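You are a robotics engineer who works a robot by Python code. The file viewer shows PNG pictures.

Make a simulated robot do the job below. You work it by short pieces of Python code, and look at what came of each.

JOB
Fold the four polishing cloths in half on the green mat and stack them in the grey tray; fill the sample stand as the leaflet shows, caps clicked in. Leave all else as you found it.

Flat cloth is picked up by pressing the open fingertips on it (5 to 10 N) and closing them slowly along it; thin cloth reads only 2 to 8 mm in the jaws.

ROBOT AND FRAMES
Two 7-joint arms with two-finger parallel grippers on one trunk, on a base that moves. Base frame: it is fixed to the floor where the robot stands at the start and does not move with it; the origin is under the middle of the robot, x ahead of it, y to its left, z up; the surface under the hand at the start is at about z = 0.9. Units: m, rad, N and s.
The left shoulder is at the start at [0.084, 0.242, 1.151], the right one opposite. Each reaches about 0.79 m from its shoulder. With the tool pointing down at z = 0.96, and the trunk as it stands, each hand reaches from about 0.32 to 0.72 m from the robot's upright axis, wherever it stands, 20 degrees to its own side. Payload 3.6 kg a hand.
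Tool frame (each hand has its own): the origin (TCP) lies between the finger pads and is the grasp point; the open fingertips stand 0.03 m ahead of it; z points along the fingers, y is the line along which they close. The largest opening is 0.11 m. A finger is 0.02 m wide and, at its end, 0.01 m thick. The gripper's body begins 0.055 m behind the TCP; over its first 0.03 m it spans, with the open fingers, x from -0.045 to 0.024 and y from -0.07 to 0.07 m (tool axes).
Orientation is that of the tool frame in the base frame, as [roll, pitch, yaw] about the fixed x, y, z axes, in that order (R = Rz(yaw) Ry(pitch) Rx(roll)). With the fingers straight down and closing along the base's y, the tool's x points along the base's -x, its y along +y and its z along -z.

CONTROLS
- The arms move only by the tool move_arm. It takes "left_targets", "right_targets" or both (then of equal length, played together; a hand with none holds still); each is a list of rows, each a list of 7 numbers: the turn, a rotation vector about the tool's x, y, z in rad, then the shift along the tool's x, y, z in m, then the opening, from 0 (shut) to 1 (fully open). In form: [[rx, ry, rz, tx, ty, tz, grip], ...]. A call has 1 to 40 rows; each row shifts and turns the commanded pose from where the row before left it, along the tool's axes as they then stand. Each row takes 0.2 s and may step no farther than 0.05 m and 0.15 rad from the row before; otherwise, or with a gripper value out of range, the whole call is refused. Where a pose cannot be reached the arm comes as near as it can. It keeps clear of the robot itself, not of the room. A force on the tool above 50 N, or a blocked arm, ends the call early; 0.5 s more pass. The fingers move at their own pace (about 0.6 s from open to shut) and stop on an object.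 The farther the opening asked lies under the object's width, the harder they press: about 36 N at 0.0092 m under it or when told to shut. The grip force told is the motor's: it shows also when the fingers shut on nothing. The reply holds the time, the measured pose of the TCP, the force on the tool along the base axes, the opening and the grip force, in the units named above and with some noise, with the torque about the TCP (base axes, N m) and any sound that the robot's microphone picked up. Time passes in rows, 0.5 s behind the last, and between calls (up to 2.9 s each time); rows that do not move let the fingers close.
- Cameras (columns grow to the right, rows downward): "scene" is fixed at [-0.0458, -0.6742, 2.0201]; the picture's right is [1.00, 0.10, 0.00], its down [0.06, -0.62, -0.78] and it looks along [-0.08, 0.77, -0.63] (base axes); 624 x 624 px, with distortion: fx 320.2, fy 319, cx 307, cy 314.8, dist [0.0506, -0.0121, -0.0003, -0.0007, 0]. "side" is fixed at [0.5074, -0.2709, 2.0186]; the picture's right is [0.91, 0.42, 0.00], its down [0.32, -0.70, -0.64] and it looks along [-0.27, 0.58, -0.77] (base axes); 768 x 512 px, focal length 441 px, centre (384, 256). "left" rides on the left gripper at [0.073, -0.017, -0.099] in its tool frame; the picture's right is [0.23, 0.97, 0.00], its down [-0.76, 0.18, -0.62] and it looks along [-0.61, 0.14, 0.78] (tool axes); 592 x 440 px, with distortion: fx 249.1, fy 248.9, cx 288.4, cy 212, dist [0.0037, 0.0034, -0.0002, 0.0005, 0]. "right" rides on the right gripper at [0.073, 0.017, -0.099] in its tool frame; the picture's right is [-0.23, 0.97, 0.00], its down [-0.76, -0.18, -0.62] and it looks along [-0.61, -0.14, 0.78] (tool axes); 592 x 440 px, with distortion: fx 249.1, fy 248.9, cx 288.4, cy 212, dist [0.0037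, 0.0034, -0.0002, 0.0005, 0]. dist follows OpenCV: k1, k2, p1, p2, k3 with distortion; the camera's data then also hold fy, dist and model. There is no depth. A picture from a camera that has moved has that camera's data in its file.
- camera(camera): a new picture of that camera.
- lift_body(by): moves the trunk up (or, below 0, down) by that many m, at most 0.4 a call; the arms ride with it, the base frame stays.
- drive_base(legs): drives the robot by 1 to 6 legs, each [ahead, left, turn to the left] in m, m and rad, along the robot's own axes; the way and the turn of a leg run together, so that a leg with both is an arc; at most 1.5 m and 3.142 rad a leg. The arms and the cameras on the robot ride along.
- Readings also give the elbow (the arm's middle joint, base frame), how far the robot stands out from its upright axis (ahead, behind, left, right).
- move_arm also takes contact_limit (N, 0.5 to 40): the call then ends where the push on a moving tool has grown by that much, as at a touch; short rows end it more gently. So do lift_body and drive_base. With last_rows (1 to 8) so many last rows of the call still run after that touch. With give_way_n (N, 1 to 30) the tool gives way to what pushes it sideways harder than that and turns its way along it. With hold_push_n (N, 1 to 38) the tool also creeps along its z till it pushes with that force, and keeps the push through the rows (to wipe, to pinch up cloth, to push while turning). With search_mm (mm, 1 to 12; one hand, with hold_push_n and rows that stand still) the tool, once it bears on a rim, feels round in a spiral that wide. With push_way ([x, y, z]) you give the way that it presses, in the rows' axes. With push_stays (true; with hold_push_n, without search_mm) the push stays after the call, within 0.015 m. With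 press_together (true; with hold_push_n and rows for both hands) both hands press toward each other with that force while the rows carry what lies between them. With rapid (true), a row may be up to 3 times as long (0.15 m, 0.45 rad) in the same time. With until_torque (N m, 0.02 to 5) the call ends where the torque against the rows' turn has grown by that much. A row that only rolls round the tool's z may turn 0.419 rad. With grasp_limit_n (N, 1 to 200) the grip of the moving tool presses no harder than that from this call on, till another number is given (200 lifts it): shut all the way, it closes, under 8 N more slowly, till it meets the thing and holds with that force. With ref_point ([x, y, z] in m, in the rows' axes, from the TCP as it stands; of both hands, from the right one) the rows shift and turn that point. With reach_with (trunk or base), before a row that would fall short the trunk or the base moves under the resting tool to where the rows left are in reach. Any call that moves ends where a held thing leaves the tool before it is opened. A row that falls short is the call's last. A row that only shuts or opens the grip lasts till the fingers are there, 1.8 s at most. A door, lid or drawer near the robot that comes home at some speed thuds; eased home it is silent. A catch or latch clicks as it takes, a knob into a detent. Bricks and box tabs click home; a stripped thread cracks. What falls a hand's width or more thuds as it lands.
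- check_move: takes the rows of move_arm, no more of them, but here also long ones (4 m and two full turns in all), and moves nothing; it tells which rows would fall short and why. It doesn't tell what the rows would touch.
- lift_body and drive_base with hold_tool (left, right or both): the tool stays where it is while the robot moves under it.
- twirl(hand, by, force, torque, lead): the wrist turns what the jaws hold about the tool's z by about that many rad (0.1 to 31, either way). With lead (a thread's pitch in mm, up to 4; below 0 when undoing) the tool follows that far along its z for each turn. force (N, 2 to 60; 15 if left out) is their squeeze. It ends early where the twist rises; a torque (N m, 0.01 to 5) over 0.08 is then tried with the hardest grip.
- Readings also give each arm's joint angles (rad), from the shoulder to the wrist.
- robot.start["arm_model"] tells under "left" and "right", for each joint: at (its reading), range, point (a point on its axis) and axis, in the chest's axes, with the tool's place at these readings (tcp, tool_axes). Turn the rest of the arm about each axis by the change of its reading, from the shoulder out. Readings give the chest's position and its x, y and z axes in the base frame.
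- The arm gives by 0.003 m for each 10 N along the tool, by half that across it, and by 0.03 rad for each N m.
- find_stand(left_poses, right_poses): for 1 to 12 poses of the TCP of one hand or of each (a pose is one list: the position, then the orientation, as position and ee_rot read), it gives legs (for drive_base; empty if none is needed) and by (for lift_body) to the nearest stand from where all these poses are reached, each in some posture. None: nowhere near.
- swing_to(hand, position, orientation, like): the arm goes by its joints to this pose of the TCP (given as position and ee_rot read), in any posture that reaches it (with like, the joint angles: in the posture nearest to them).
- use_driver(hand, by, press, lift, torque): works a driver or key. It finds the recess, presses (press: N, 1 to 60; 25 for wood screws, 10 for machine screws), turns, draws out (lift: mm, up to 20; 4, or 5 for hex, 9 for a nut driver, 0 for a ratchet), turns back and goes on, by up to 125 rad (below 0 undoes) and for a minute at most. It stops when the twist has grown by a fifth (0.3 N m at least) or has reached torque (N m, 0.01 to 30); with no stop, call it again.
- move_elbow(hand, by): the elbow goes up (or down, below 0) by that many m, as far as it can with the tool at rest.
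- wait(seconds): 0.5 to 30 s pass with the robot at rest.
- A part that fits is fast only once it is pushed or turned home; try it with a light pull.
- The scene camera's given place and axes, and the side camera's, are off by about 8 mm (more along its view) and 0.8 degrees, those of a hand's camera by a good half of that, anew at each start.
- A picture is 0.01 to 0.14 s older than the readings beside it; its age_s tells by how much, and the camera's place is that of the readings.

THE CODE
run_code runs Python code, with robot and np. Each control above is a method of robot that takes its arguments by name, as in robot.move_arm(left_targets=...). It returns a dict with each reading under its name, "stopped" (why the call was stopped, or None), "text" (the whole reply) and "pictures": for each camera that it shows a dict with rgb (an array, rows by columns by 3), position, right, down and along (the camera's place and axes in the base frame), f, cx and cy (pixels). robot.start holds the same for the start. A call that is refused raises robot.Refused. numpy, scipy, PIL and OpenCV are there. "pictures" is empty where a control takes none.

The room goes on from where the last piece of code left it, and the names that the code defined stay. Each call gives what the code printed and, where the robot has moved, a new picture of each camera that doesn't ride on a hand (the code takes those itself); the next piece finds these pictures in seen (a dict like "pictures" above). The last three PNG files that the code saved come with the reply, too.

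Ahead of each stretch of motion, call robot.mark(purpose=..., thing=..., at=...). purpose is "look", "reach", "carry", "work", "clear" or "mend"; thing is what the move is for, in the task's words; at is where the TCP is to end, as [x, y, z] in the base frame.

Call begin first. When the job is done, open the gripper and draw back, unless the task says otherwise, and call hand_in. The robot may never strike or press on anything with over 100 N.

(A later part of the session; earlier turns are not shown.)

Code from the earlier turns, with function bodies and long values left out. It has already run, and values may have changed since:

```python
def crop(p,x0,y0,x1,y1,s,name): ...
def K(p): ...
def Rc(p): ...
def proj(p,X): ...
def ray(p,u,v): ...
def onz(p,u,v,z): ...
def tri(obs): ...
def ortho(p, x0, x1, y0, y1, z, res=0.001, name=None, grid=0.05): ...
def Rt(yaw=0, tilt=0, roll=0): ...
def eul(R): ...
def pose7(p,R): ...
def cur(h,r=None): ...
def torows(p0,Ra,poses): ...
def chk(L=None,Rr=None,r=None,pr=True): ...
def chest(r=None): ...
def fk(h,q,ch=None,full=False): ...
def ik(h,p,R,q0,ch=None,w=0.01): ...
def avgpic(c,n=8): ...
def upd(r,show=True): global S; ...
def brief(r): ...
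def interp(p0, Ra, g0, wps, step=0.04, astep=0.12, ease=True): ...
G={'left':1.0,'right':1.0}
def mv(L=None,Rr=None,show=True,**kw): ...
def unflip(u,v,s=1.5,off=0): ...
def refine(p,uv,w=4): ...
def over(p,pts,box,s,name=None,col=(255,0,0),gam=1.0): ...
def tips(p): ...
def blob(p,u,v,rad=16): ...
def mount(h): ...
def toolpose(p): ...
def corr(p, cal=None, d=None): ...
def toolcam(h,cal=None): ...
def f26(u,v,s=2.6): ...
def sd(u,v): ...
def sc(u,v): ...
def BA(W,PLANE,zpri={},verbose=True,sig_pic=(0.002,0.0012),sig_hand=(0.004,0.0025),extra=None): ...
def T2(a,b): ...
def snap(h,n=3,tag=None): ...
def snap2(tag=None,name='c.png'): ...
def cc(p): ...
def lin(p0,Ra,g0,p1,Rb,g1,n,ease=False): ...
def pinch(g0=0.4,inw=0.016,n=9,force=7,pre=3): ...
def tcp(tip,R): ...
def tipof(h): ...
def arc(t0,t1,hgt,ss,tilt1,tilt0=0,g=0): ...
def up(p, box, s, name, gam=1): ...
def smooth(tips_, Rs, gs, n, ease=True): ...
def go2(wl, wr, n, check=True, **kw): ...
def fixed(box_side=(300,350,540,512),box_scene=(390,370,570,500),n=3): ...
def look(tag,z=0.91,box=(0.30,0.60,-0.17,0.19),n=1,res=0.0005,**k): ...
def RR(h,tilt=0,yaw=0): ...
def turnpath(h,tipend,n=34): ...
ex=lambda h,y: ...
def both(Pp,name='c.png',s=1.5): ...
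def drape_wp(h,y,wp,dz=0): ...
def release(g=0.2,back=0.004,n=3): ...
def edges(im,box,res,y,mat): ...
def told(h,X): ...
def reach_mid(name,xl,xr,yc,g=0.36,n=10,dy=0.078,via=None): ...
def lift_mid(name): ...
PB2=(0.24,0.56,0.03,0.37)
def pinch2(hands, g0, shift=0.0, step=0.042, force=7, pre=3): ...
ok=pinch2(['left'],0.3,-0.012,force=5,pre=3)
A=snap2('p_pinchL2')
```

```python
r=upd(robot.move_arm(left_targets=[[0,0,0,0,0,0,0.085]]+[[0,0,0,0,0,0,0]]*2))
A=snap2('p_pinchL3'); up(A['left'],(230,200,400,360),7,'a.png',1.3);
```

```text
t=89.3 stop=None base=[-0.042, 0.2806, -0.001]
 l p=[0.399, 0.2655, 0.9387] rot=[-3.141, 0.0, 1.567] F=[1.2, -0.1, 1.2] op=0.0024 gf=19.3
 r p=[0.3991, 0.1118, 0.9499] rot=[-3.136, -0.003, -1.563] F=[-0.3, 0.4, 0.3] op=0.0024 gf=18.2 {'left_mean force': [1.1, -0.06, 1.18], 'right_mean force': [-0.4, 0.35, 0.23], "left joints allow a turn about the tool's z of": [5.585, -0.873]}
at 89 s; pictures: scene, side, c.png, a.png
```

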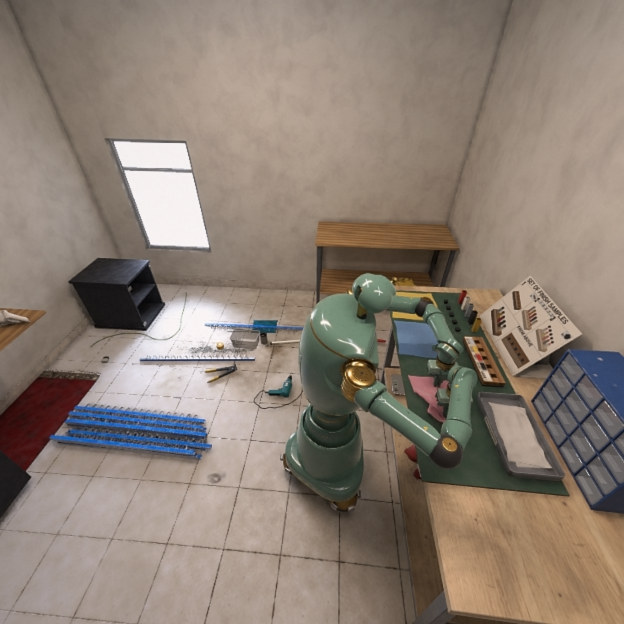

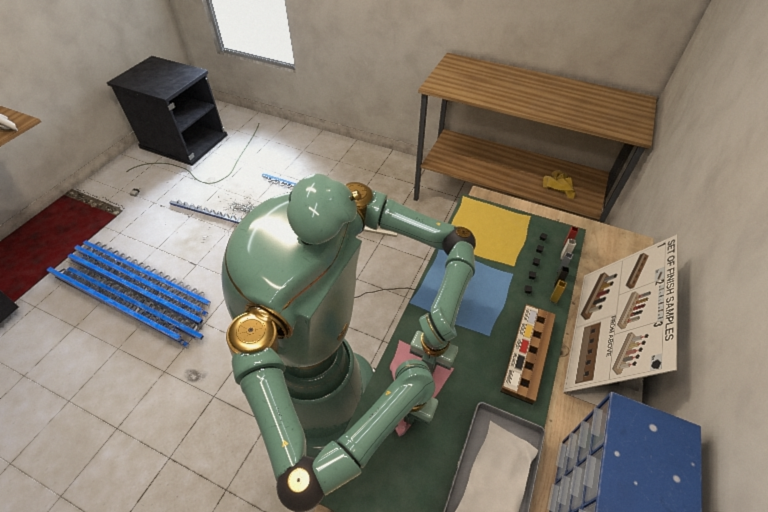

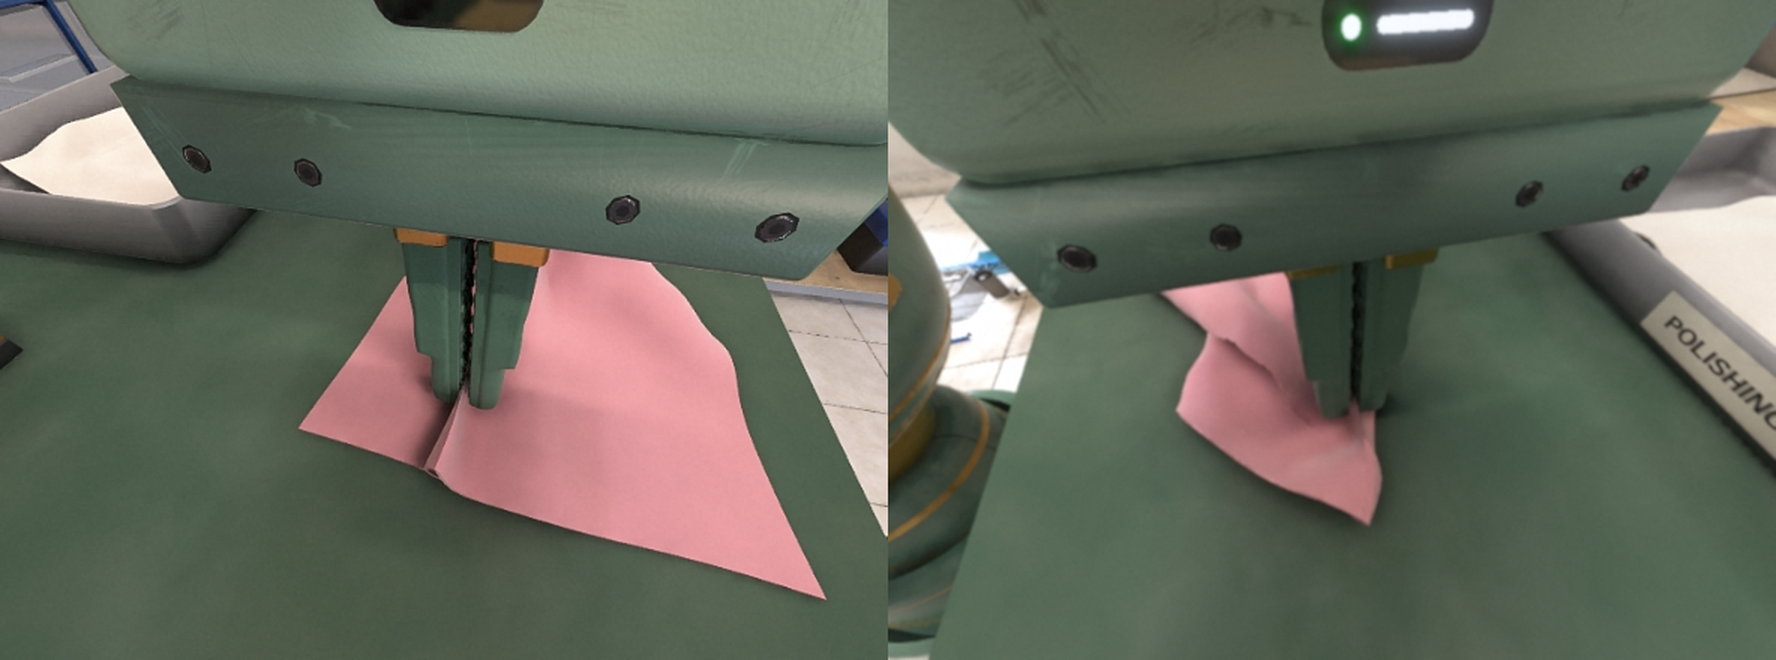

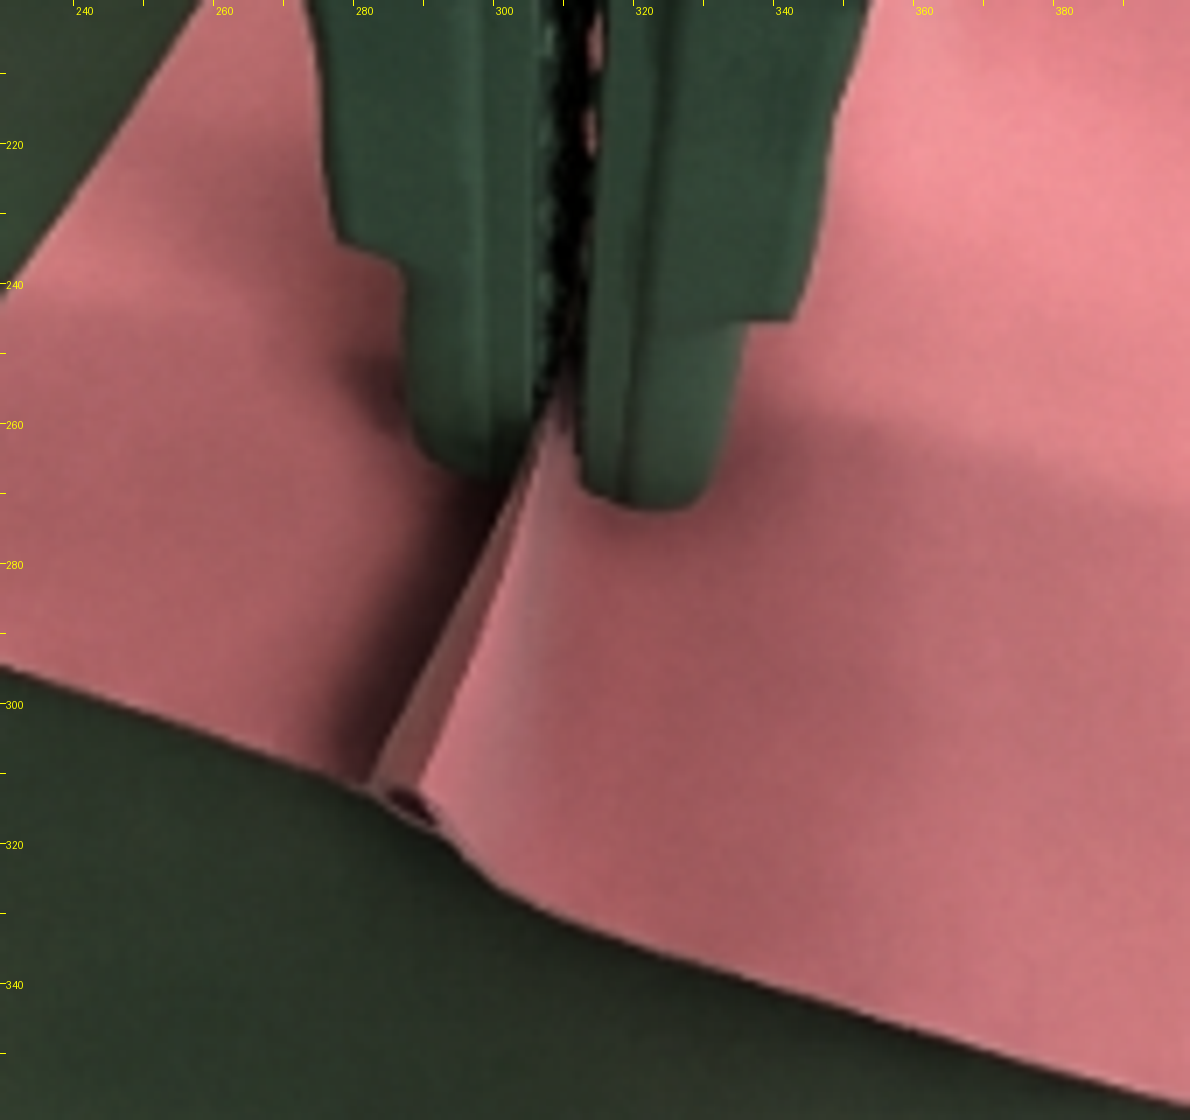

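```python
robot.mark(purpose='work',thing='pink polishing cloth',at=[0.36,0.295,1.08])
r=go2([([0.39,0.275,0.985],RR('left'),0),([0.36,0.295,1.05],RR('left'),0)],[([0.39,0.121,0.989],RR('right'),0),([0.358,0.141,1.053],RR('right'),0)],10)
A,Q=look('p_hang2',z=0.93,box=PB2,box_side=(330,300,560,480),box_scene=(380,330,560,470))
```

```text
t=91.7 stop=None base=[-0.042, 0.2806, -0.001]
 l p=[0.3596, 0.2963, 1.0781] rot=[-3.14, 0.003, 1.569] F=[0.1, -0.2, -0.2] op=0.0024 gf=18.9
 r p=[0.3579, 0.1416, 1.0834] rot=[3.14, 0.0, -1.574] F=[-0.4, -0.2, -0.2] op=0.0021 gf=19.1 {"left joints allow a turn about the tool's z of": [5.411, -1.047], "right joints allow a turn about the tool's z of": [1.047, -5.236]}
at 93 s; pictures: scene, side, b.png, a.png, c.png
```

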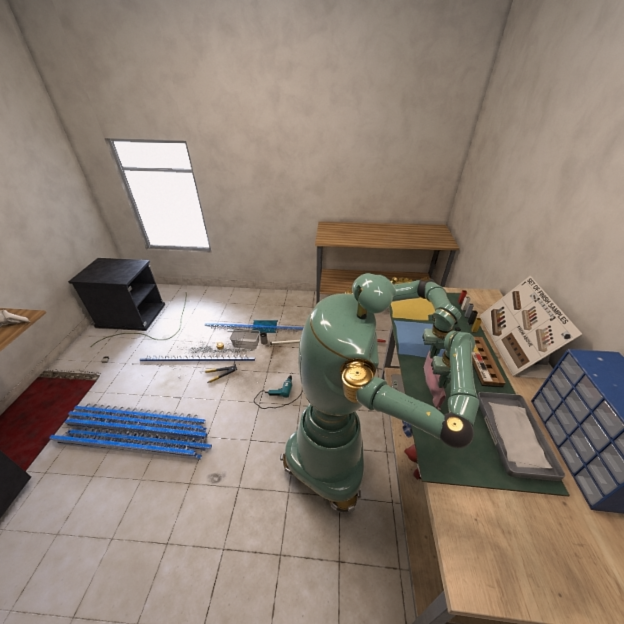

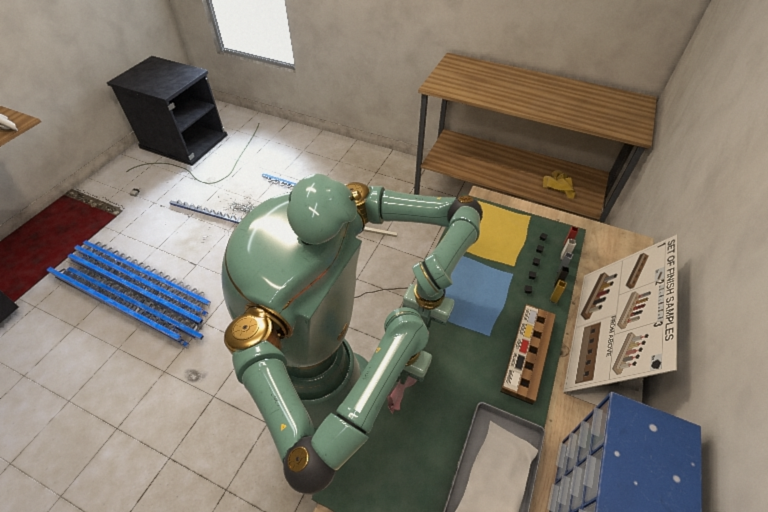

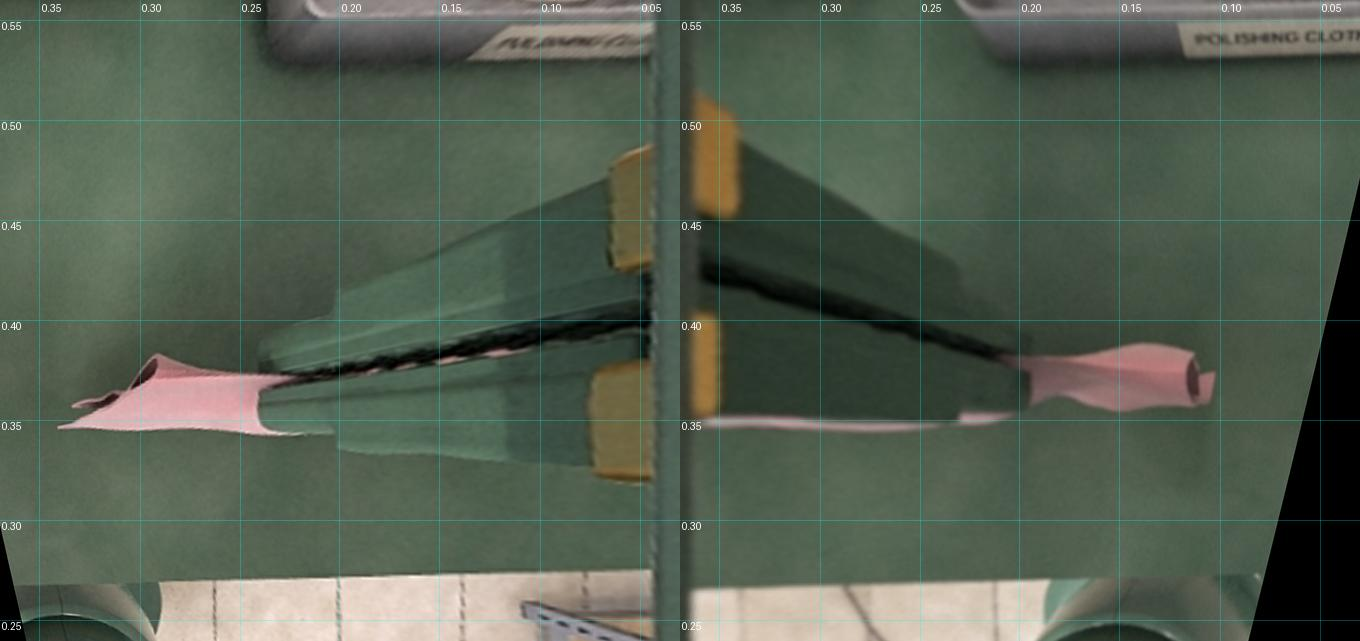

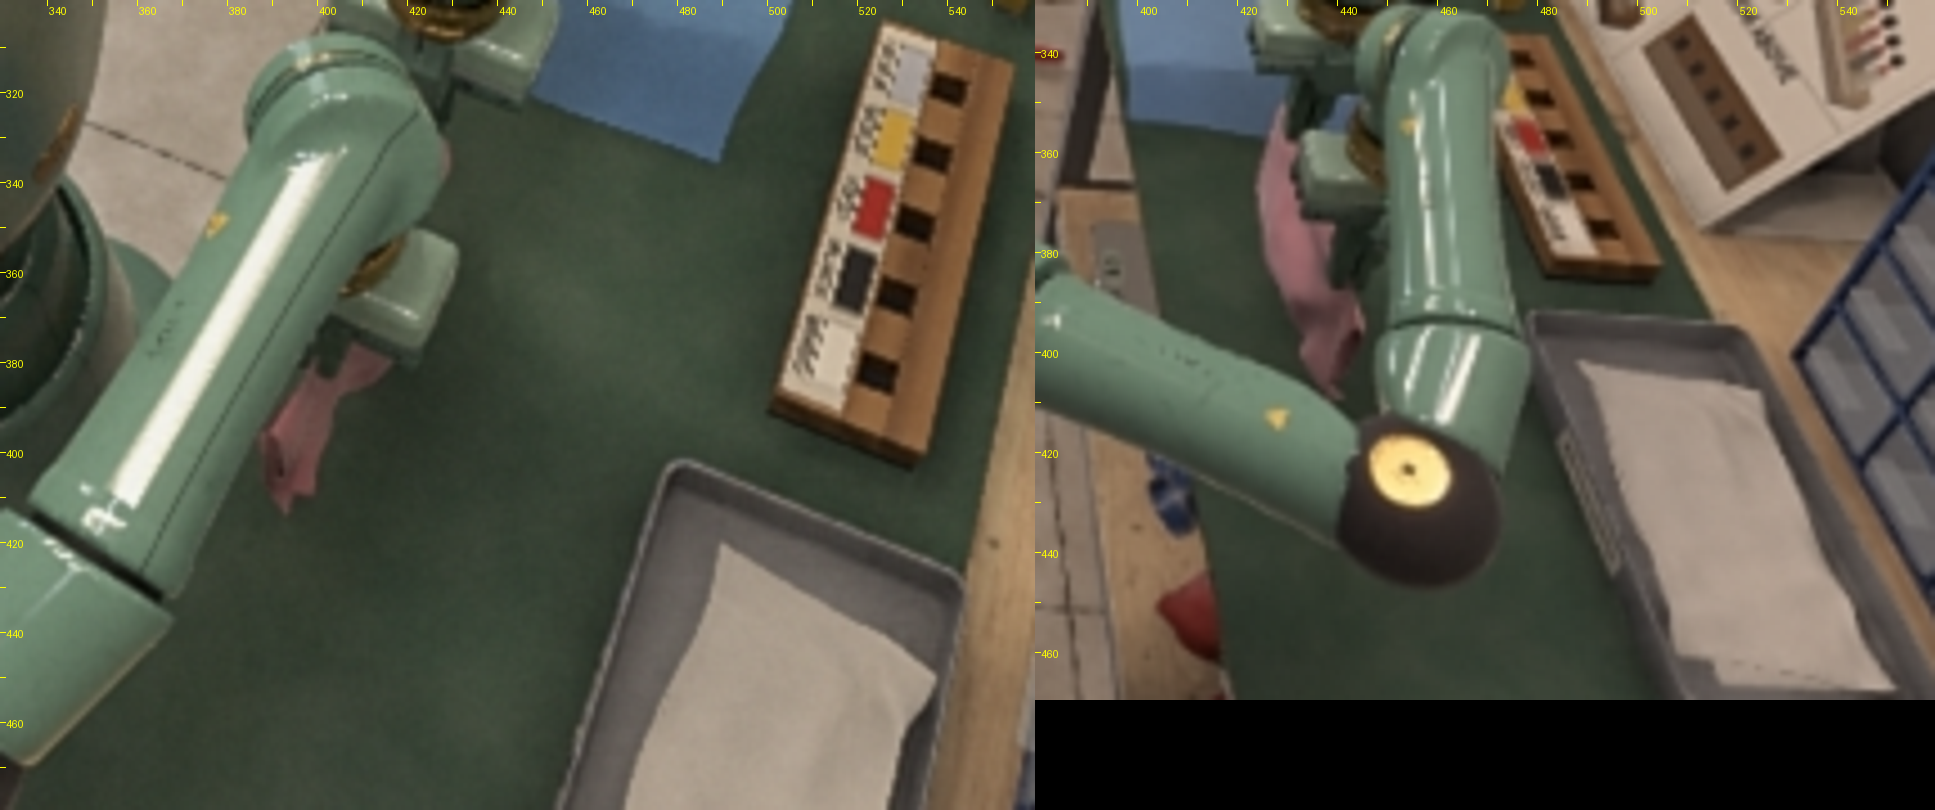

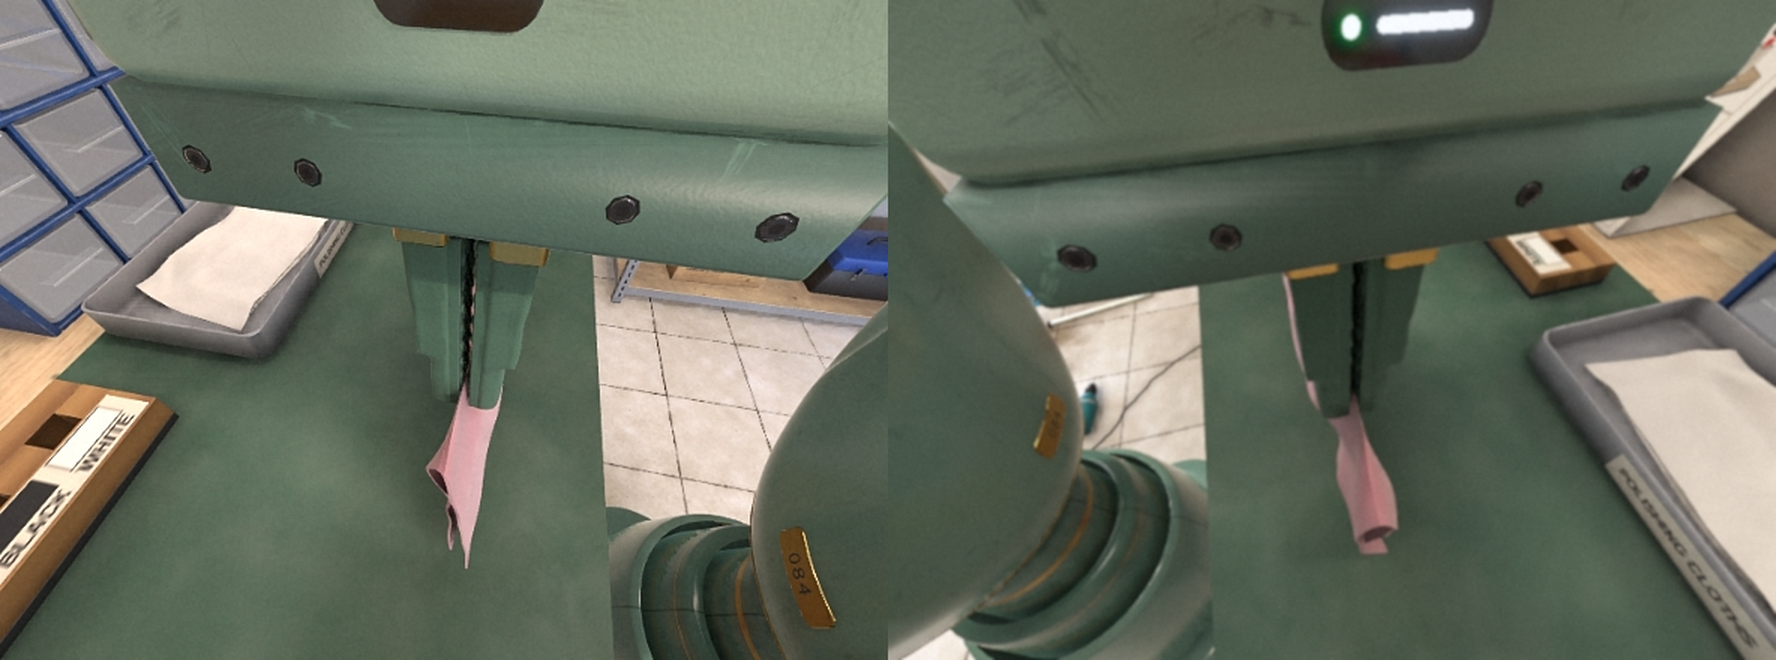

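```python
wp=[(0.368,1.029,0),(0.398,1.003,0),(0.445,0.960,0),(0.480,0.927,0),(0.492,0.915,0)]
robot.mark(purpose='work',thing='pink polishing cloth',at=[0.492,0.296,0.945])
r=go2(drape_wp('left',0.296,wp),drape_wp('right',0.1412,wp,0.003),15)
A,Q=look('p_lay',z=0.91,box=PB2,box_side=(330,300,560,480),box_scene=(380,330,560,470))
```

```text
t=96.3 stop=None base=[-0.042, 0.2806, -0.001]
 l p=[0.4911, 0.2964, 0.9436] rot=[-3.14, 0.0, 1.576] F=[0.0, 0.1, 0.1] op=0.0024 gf=18.9
 r p=[0.4923, 0.1411, 0.9478] rot=[3.138, 0.004, -1.572] F=[-0.8, 0.0, 0.1] op=0.0024 gf=18.8 {"left joints allow a turn about the tool's z of": [5.236, -1.222], "right joints allow a turn about the tool's z of": [1.396, -5.061]}
at 97 s; pictures: scene, side, b.png, a.png, c.png
```

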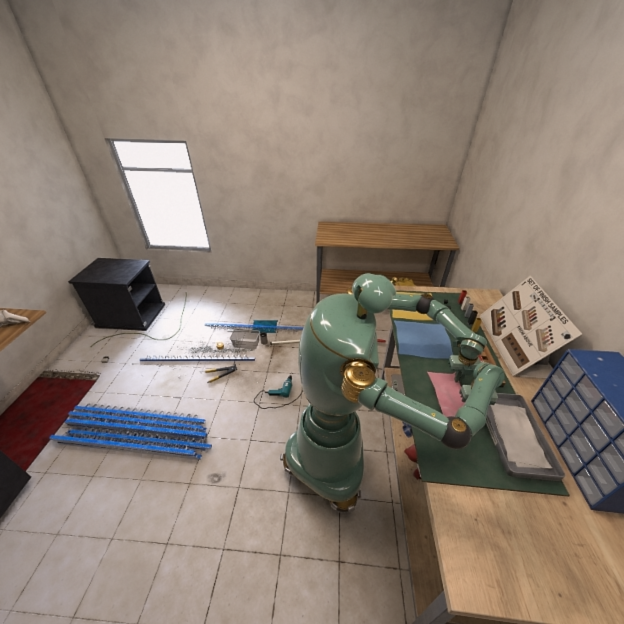

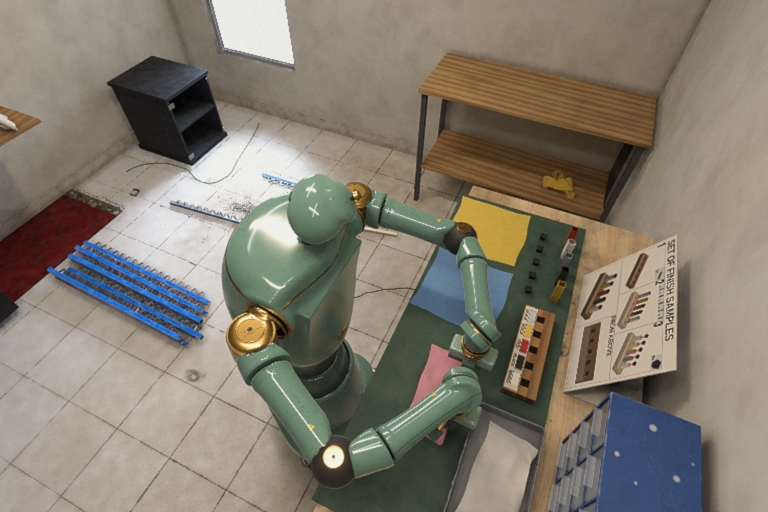

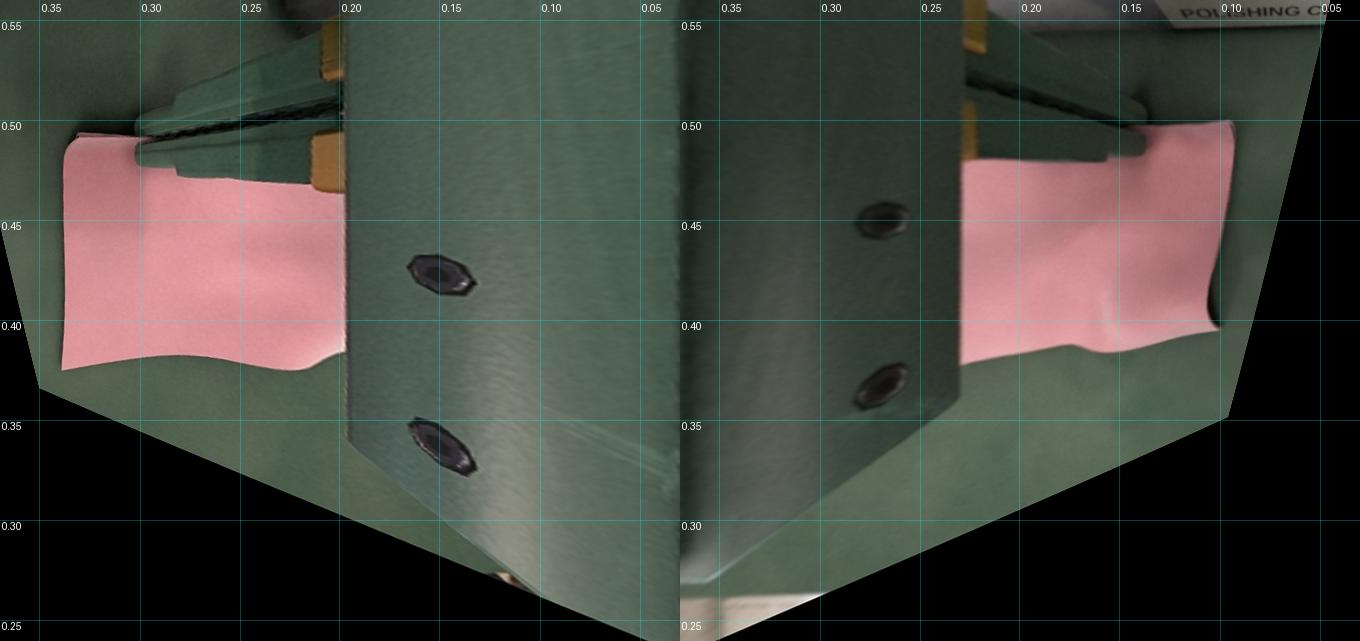

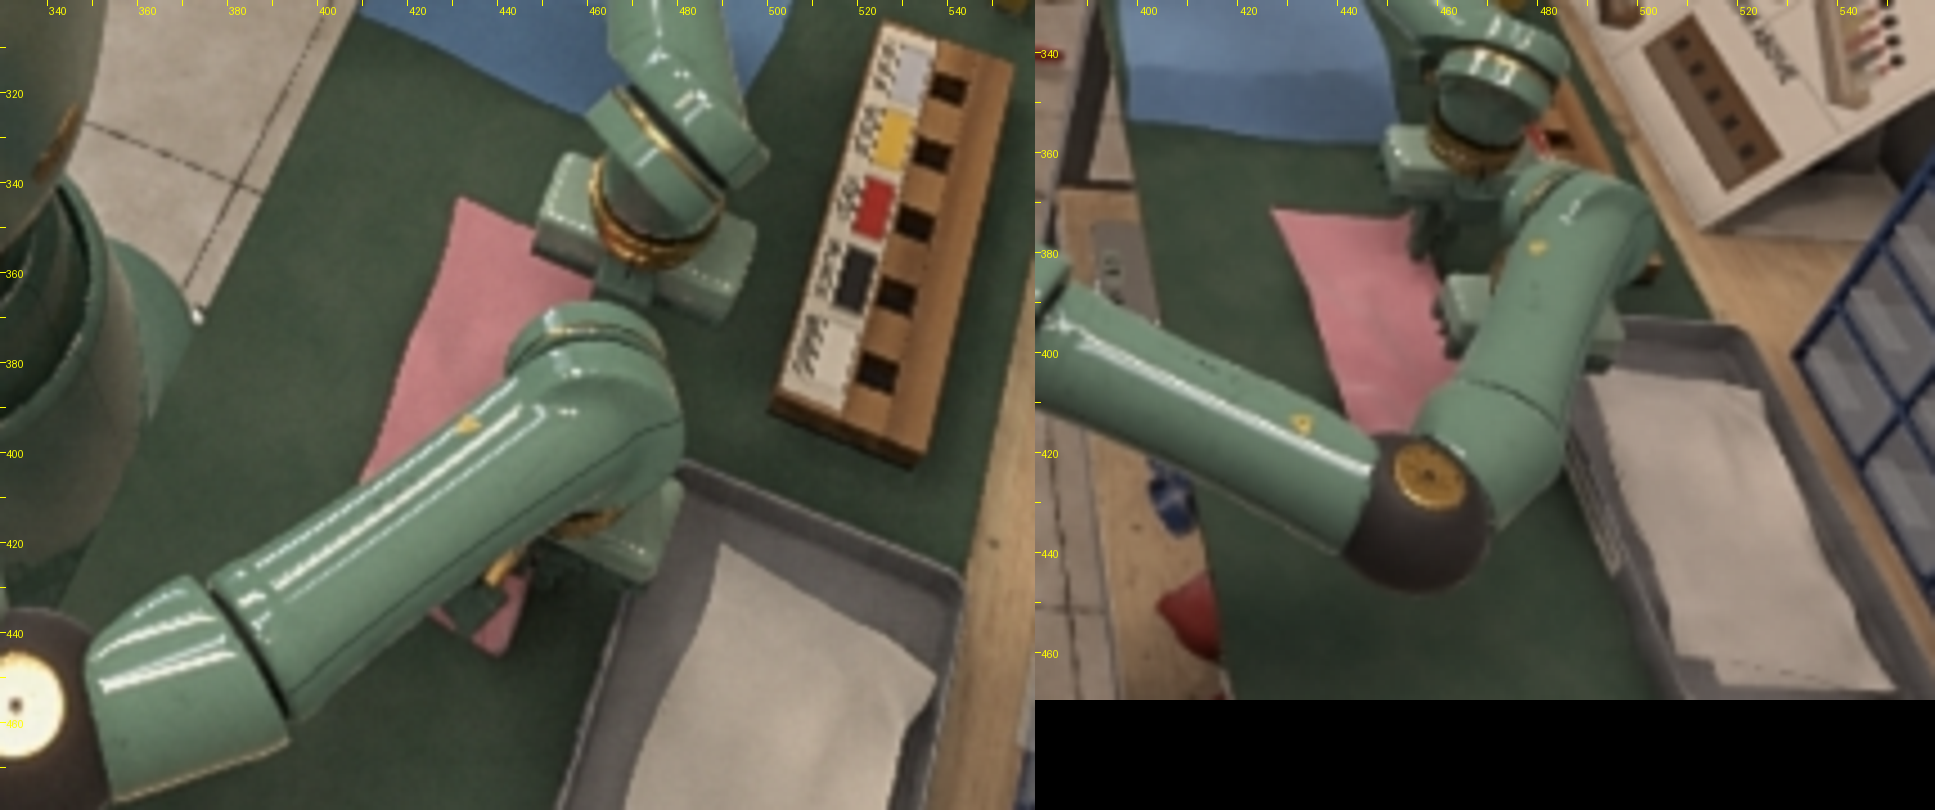

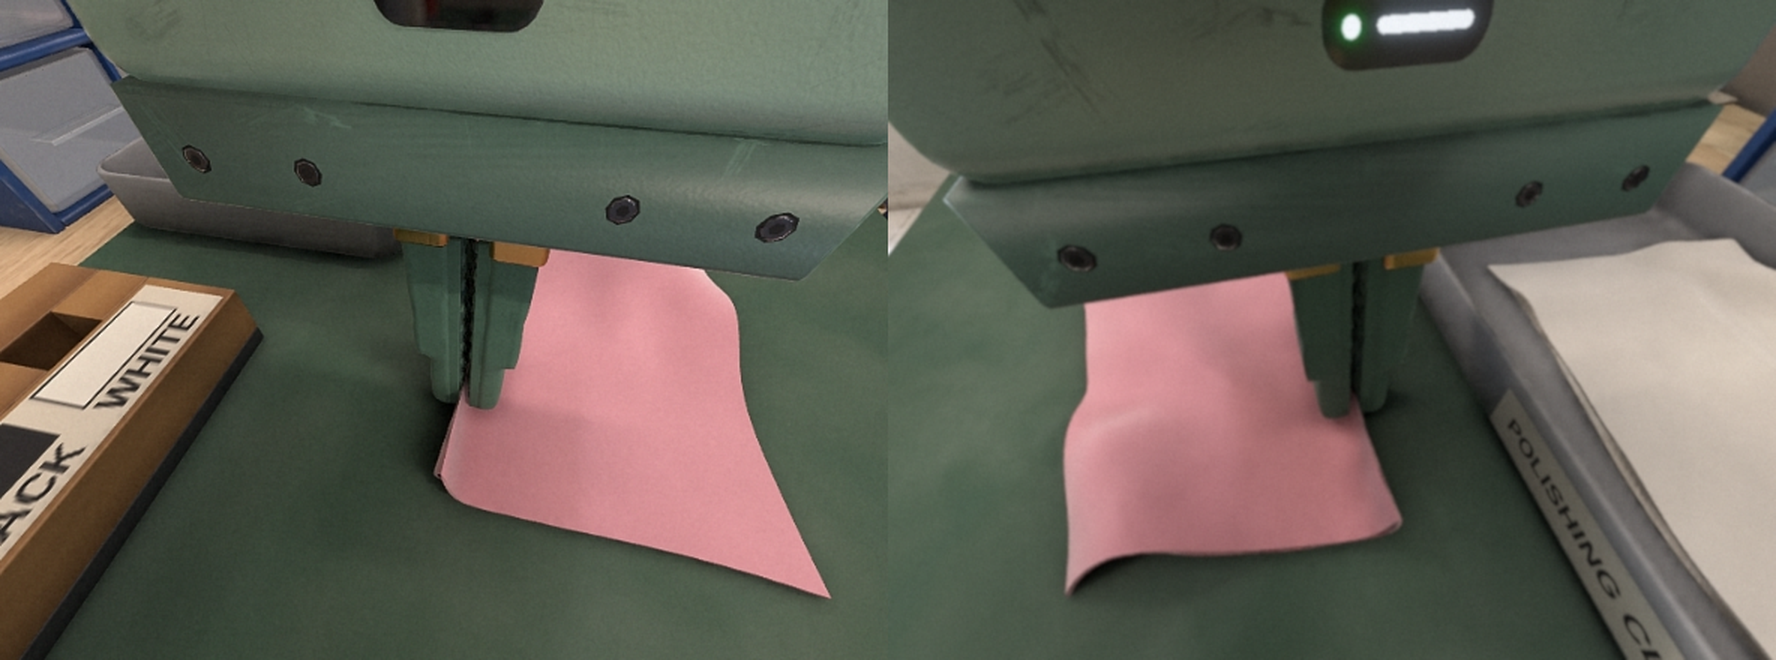

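```python
def letgo(name,dx=0.004,up_=0.05,g=0.36,back=0.03):
    w={}
    for h in('left','right'):
        p,R=cur(h); t=tipof(h)
        w[h]=lin(p,R,0.06,p+[dx,0,0.003],R,0.24,2)+smooth([t+[dx,0,0.003],t+[dx-0.004,0,0.03],t+[-back,0,up_]],[R,R,R],[0.24,0.3,g],4)
    robot.mark(purpose='clear',thing=name,at=w['left'][-1][0].tolist())
    return mv(w['left'],w['right'])
r=letgo('pink polishing cloth')
A,Q=look('p_rel',z=0.912,box=PB2,box_side=(330,300,560,480),box_scene=(380,330,560,470))
```

```text
t=98.7 stop=None base=[-0.0419, 0.2806, -0.001]
 l p=[0.4615, 0.2964, 0.9942] rot=[-3.138, 0.002, 1.576] F=[0.3, 0.0, -0.1] op=0.0381 gf=0.0
 r p=[0.4622, 0.1402, 0.9972] rot=[-3.141, -0.002, -1.576] F=[-0.2, -0.3, -0.1] op=0.0381 gf=0.1 {"left joints allow a turn about the tool's z of": [5.236, -1.047], "right joints allow a turn about the tool's z of": [1.396, -5.061]}
at 99 s; pictures: scene, side, b.png, a.png, c.png
```

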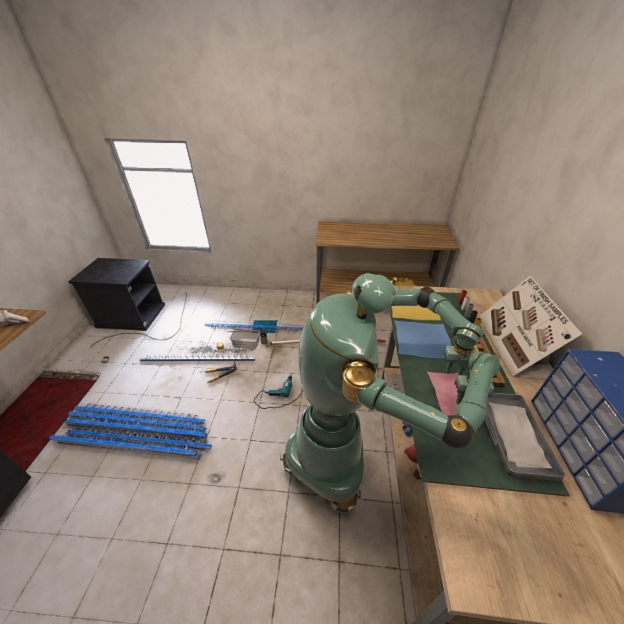

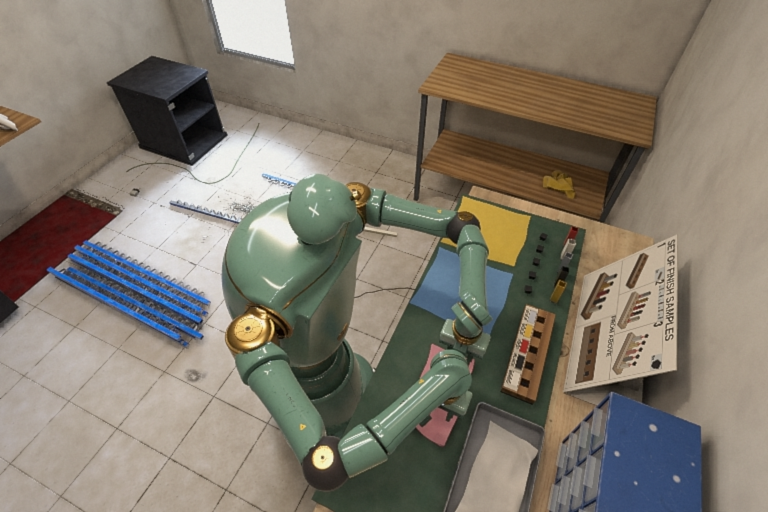

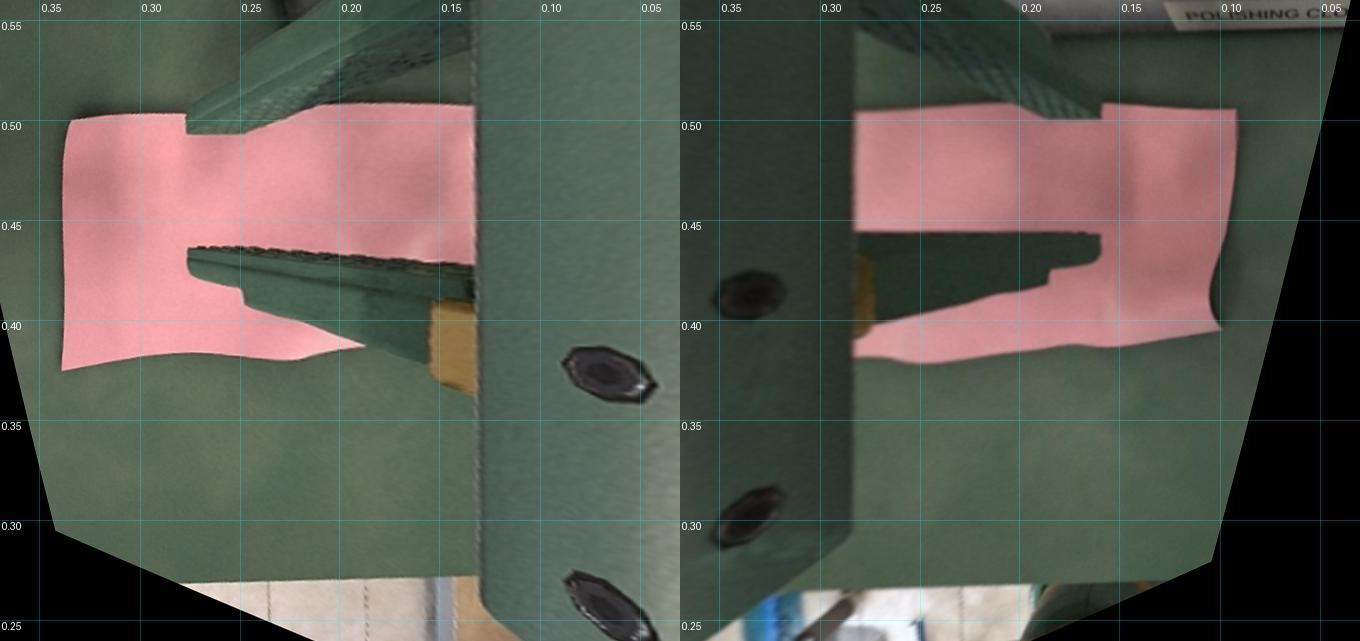

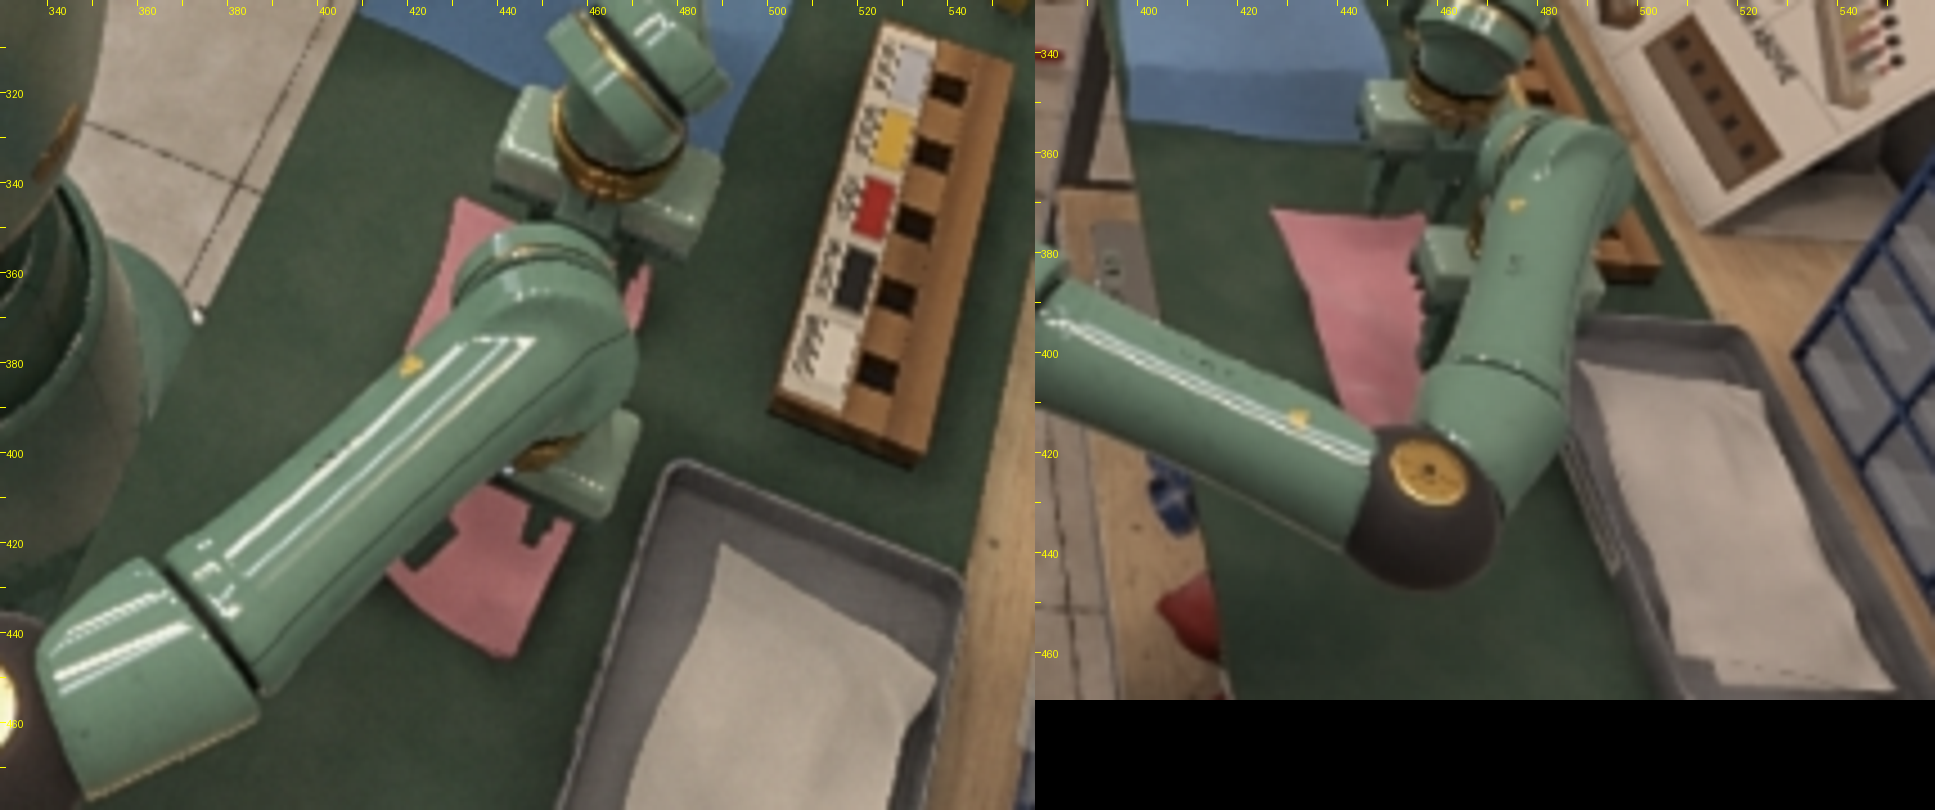

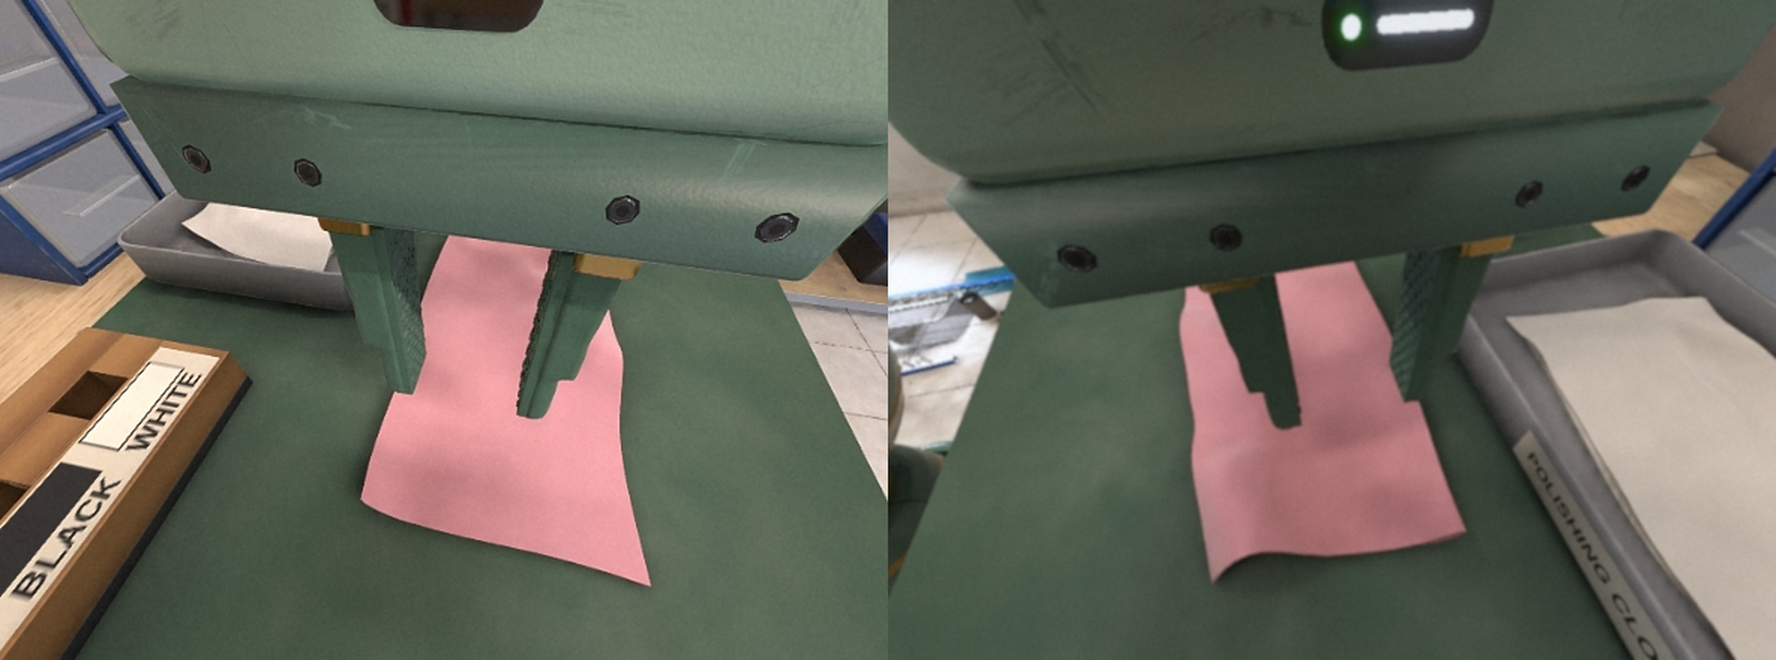

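```python
robot.mark(purpose='reach',thing='blue polishing cloth',at=[0.3915,0.64,0.943])
r=upd(robot.drive_base(legs=[[-0.005,0.281,0]]))
r=reach_mid('blue polishing cloth',0.3915,0.389,0.5615,n=7)
BB=(0.23,0.55,0.39,0.73)
BS=dict(box_side=(380,220,600,380),box_scene=(375,280,535,400))
A,Q=look('b_pre',z=0.908,box=BB,**BS)
```

```text
t=100.9 stop=None base=[-0.0484, 0.5645, 0.003]
 l p=[0.4556, 0.5766, 0.9939] rot=[-3.136, 0.0, 1.576] F=[0.2, -0.3, -0.2] op=0.0381 gf=0.1
 r p=[0.4565, 0.4205, 0.9968] rot=[3.14, 0.0, -1.576] F=[-0.4, -0.2, -0.2] op=0.0381 gf=0.1 
t=102.7 stop=None base=[-0.0484, 0.5647, 0.003]
 l p=[0.3925, 0.6429, 0.9432] rot=[-3.14, 0.002, 1.567] F=[0.1, -0.1, 0.0] op=0.0381 gf=0.2
 r p=[0.3874, 0.4831, 0.9464] rot=[-3.141, 0.0, -1.574] F=[-0.4, 0.0, -0.1] op=0.0381 gf=0.1 {"left joints allow a turn about the tool's z of": [5.585, -1.047], "right joints allow a turn about the tool's z of": [1.047, -5.585]}
at 103 s; pictures: scene, side, b.png, a.png, c.png
```

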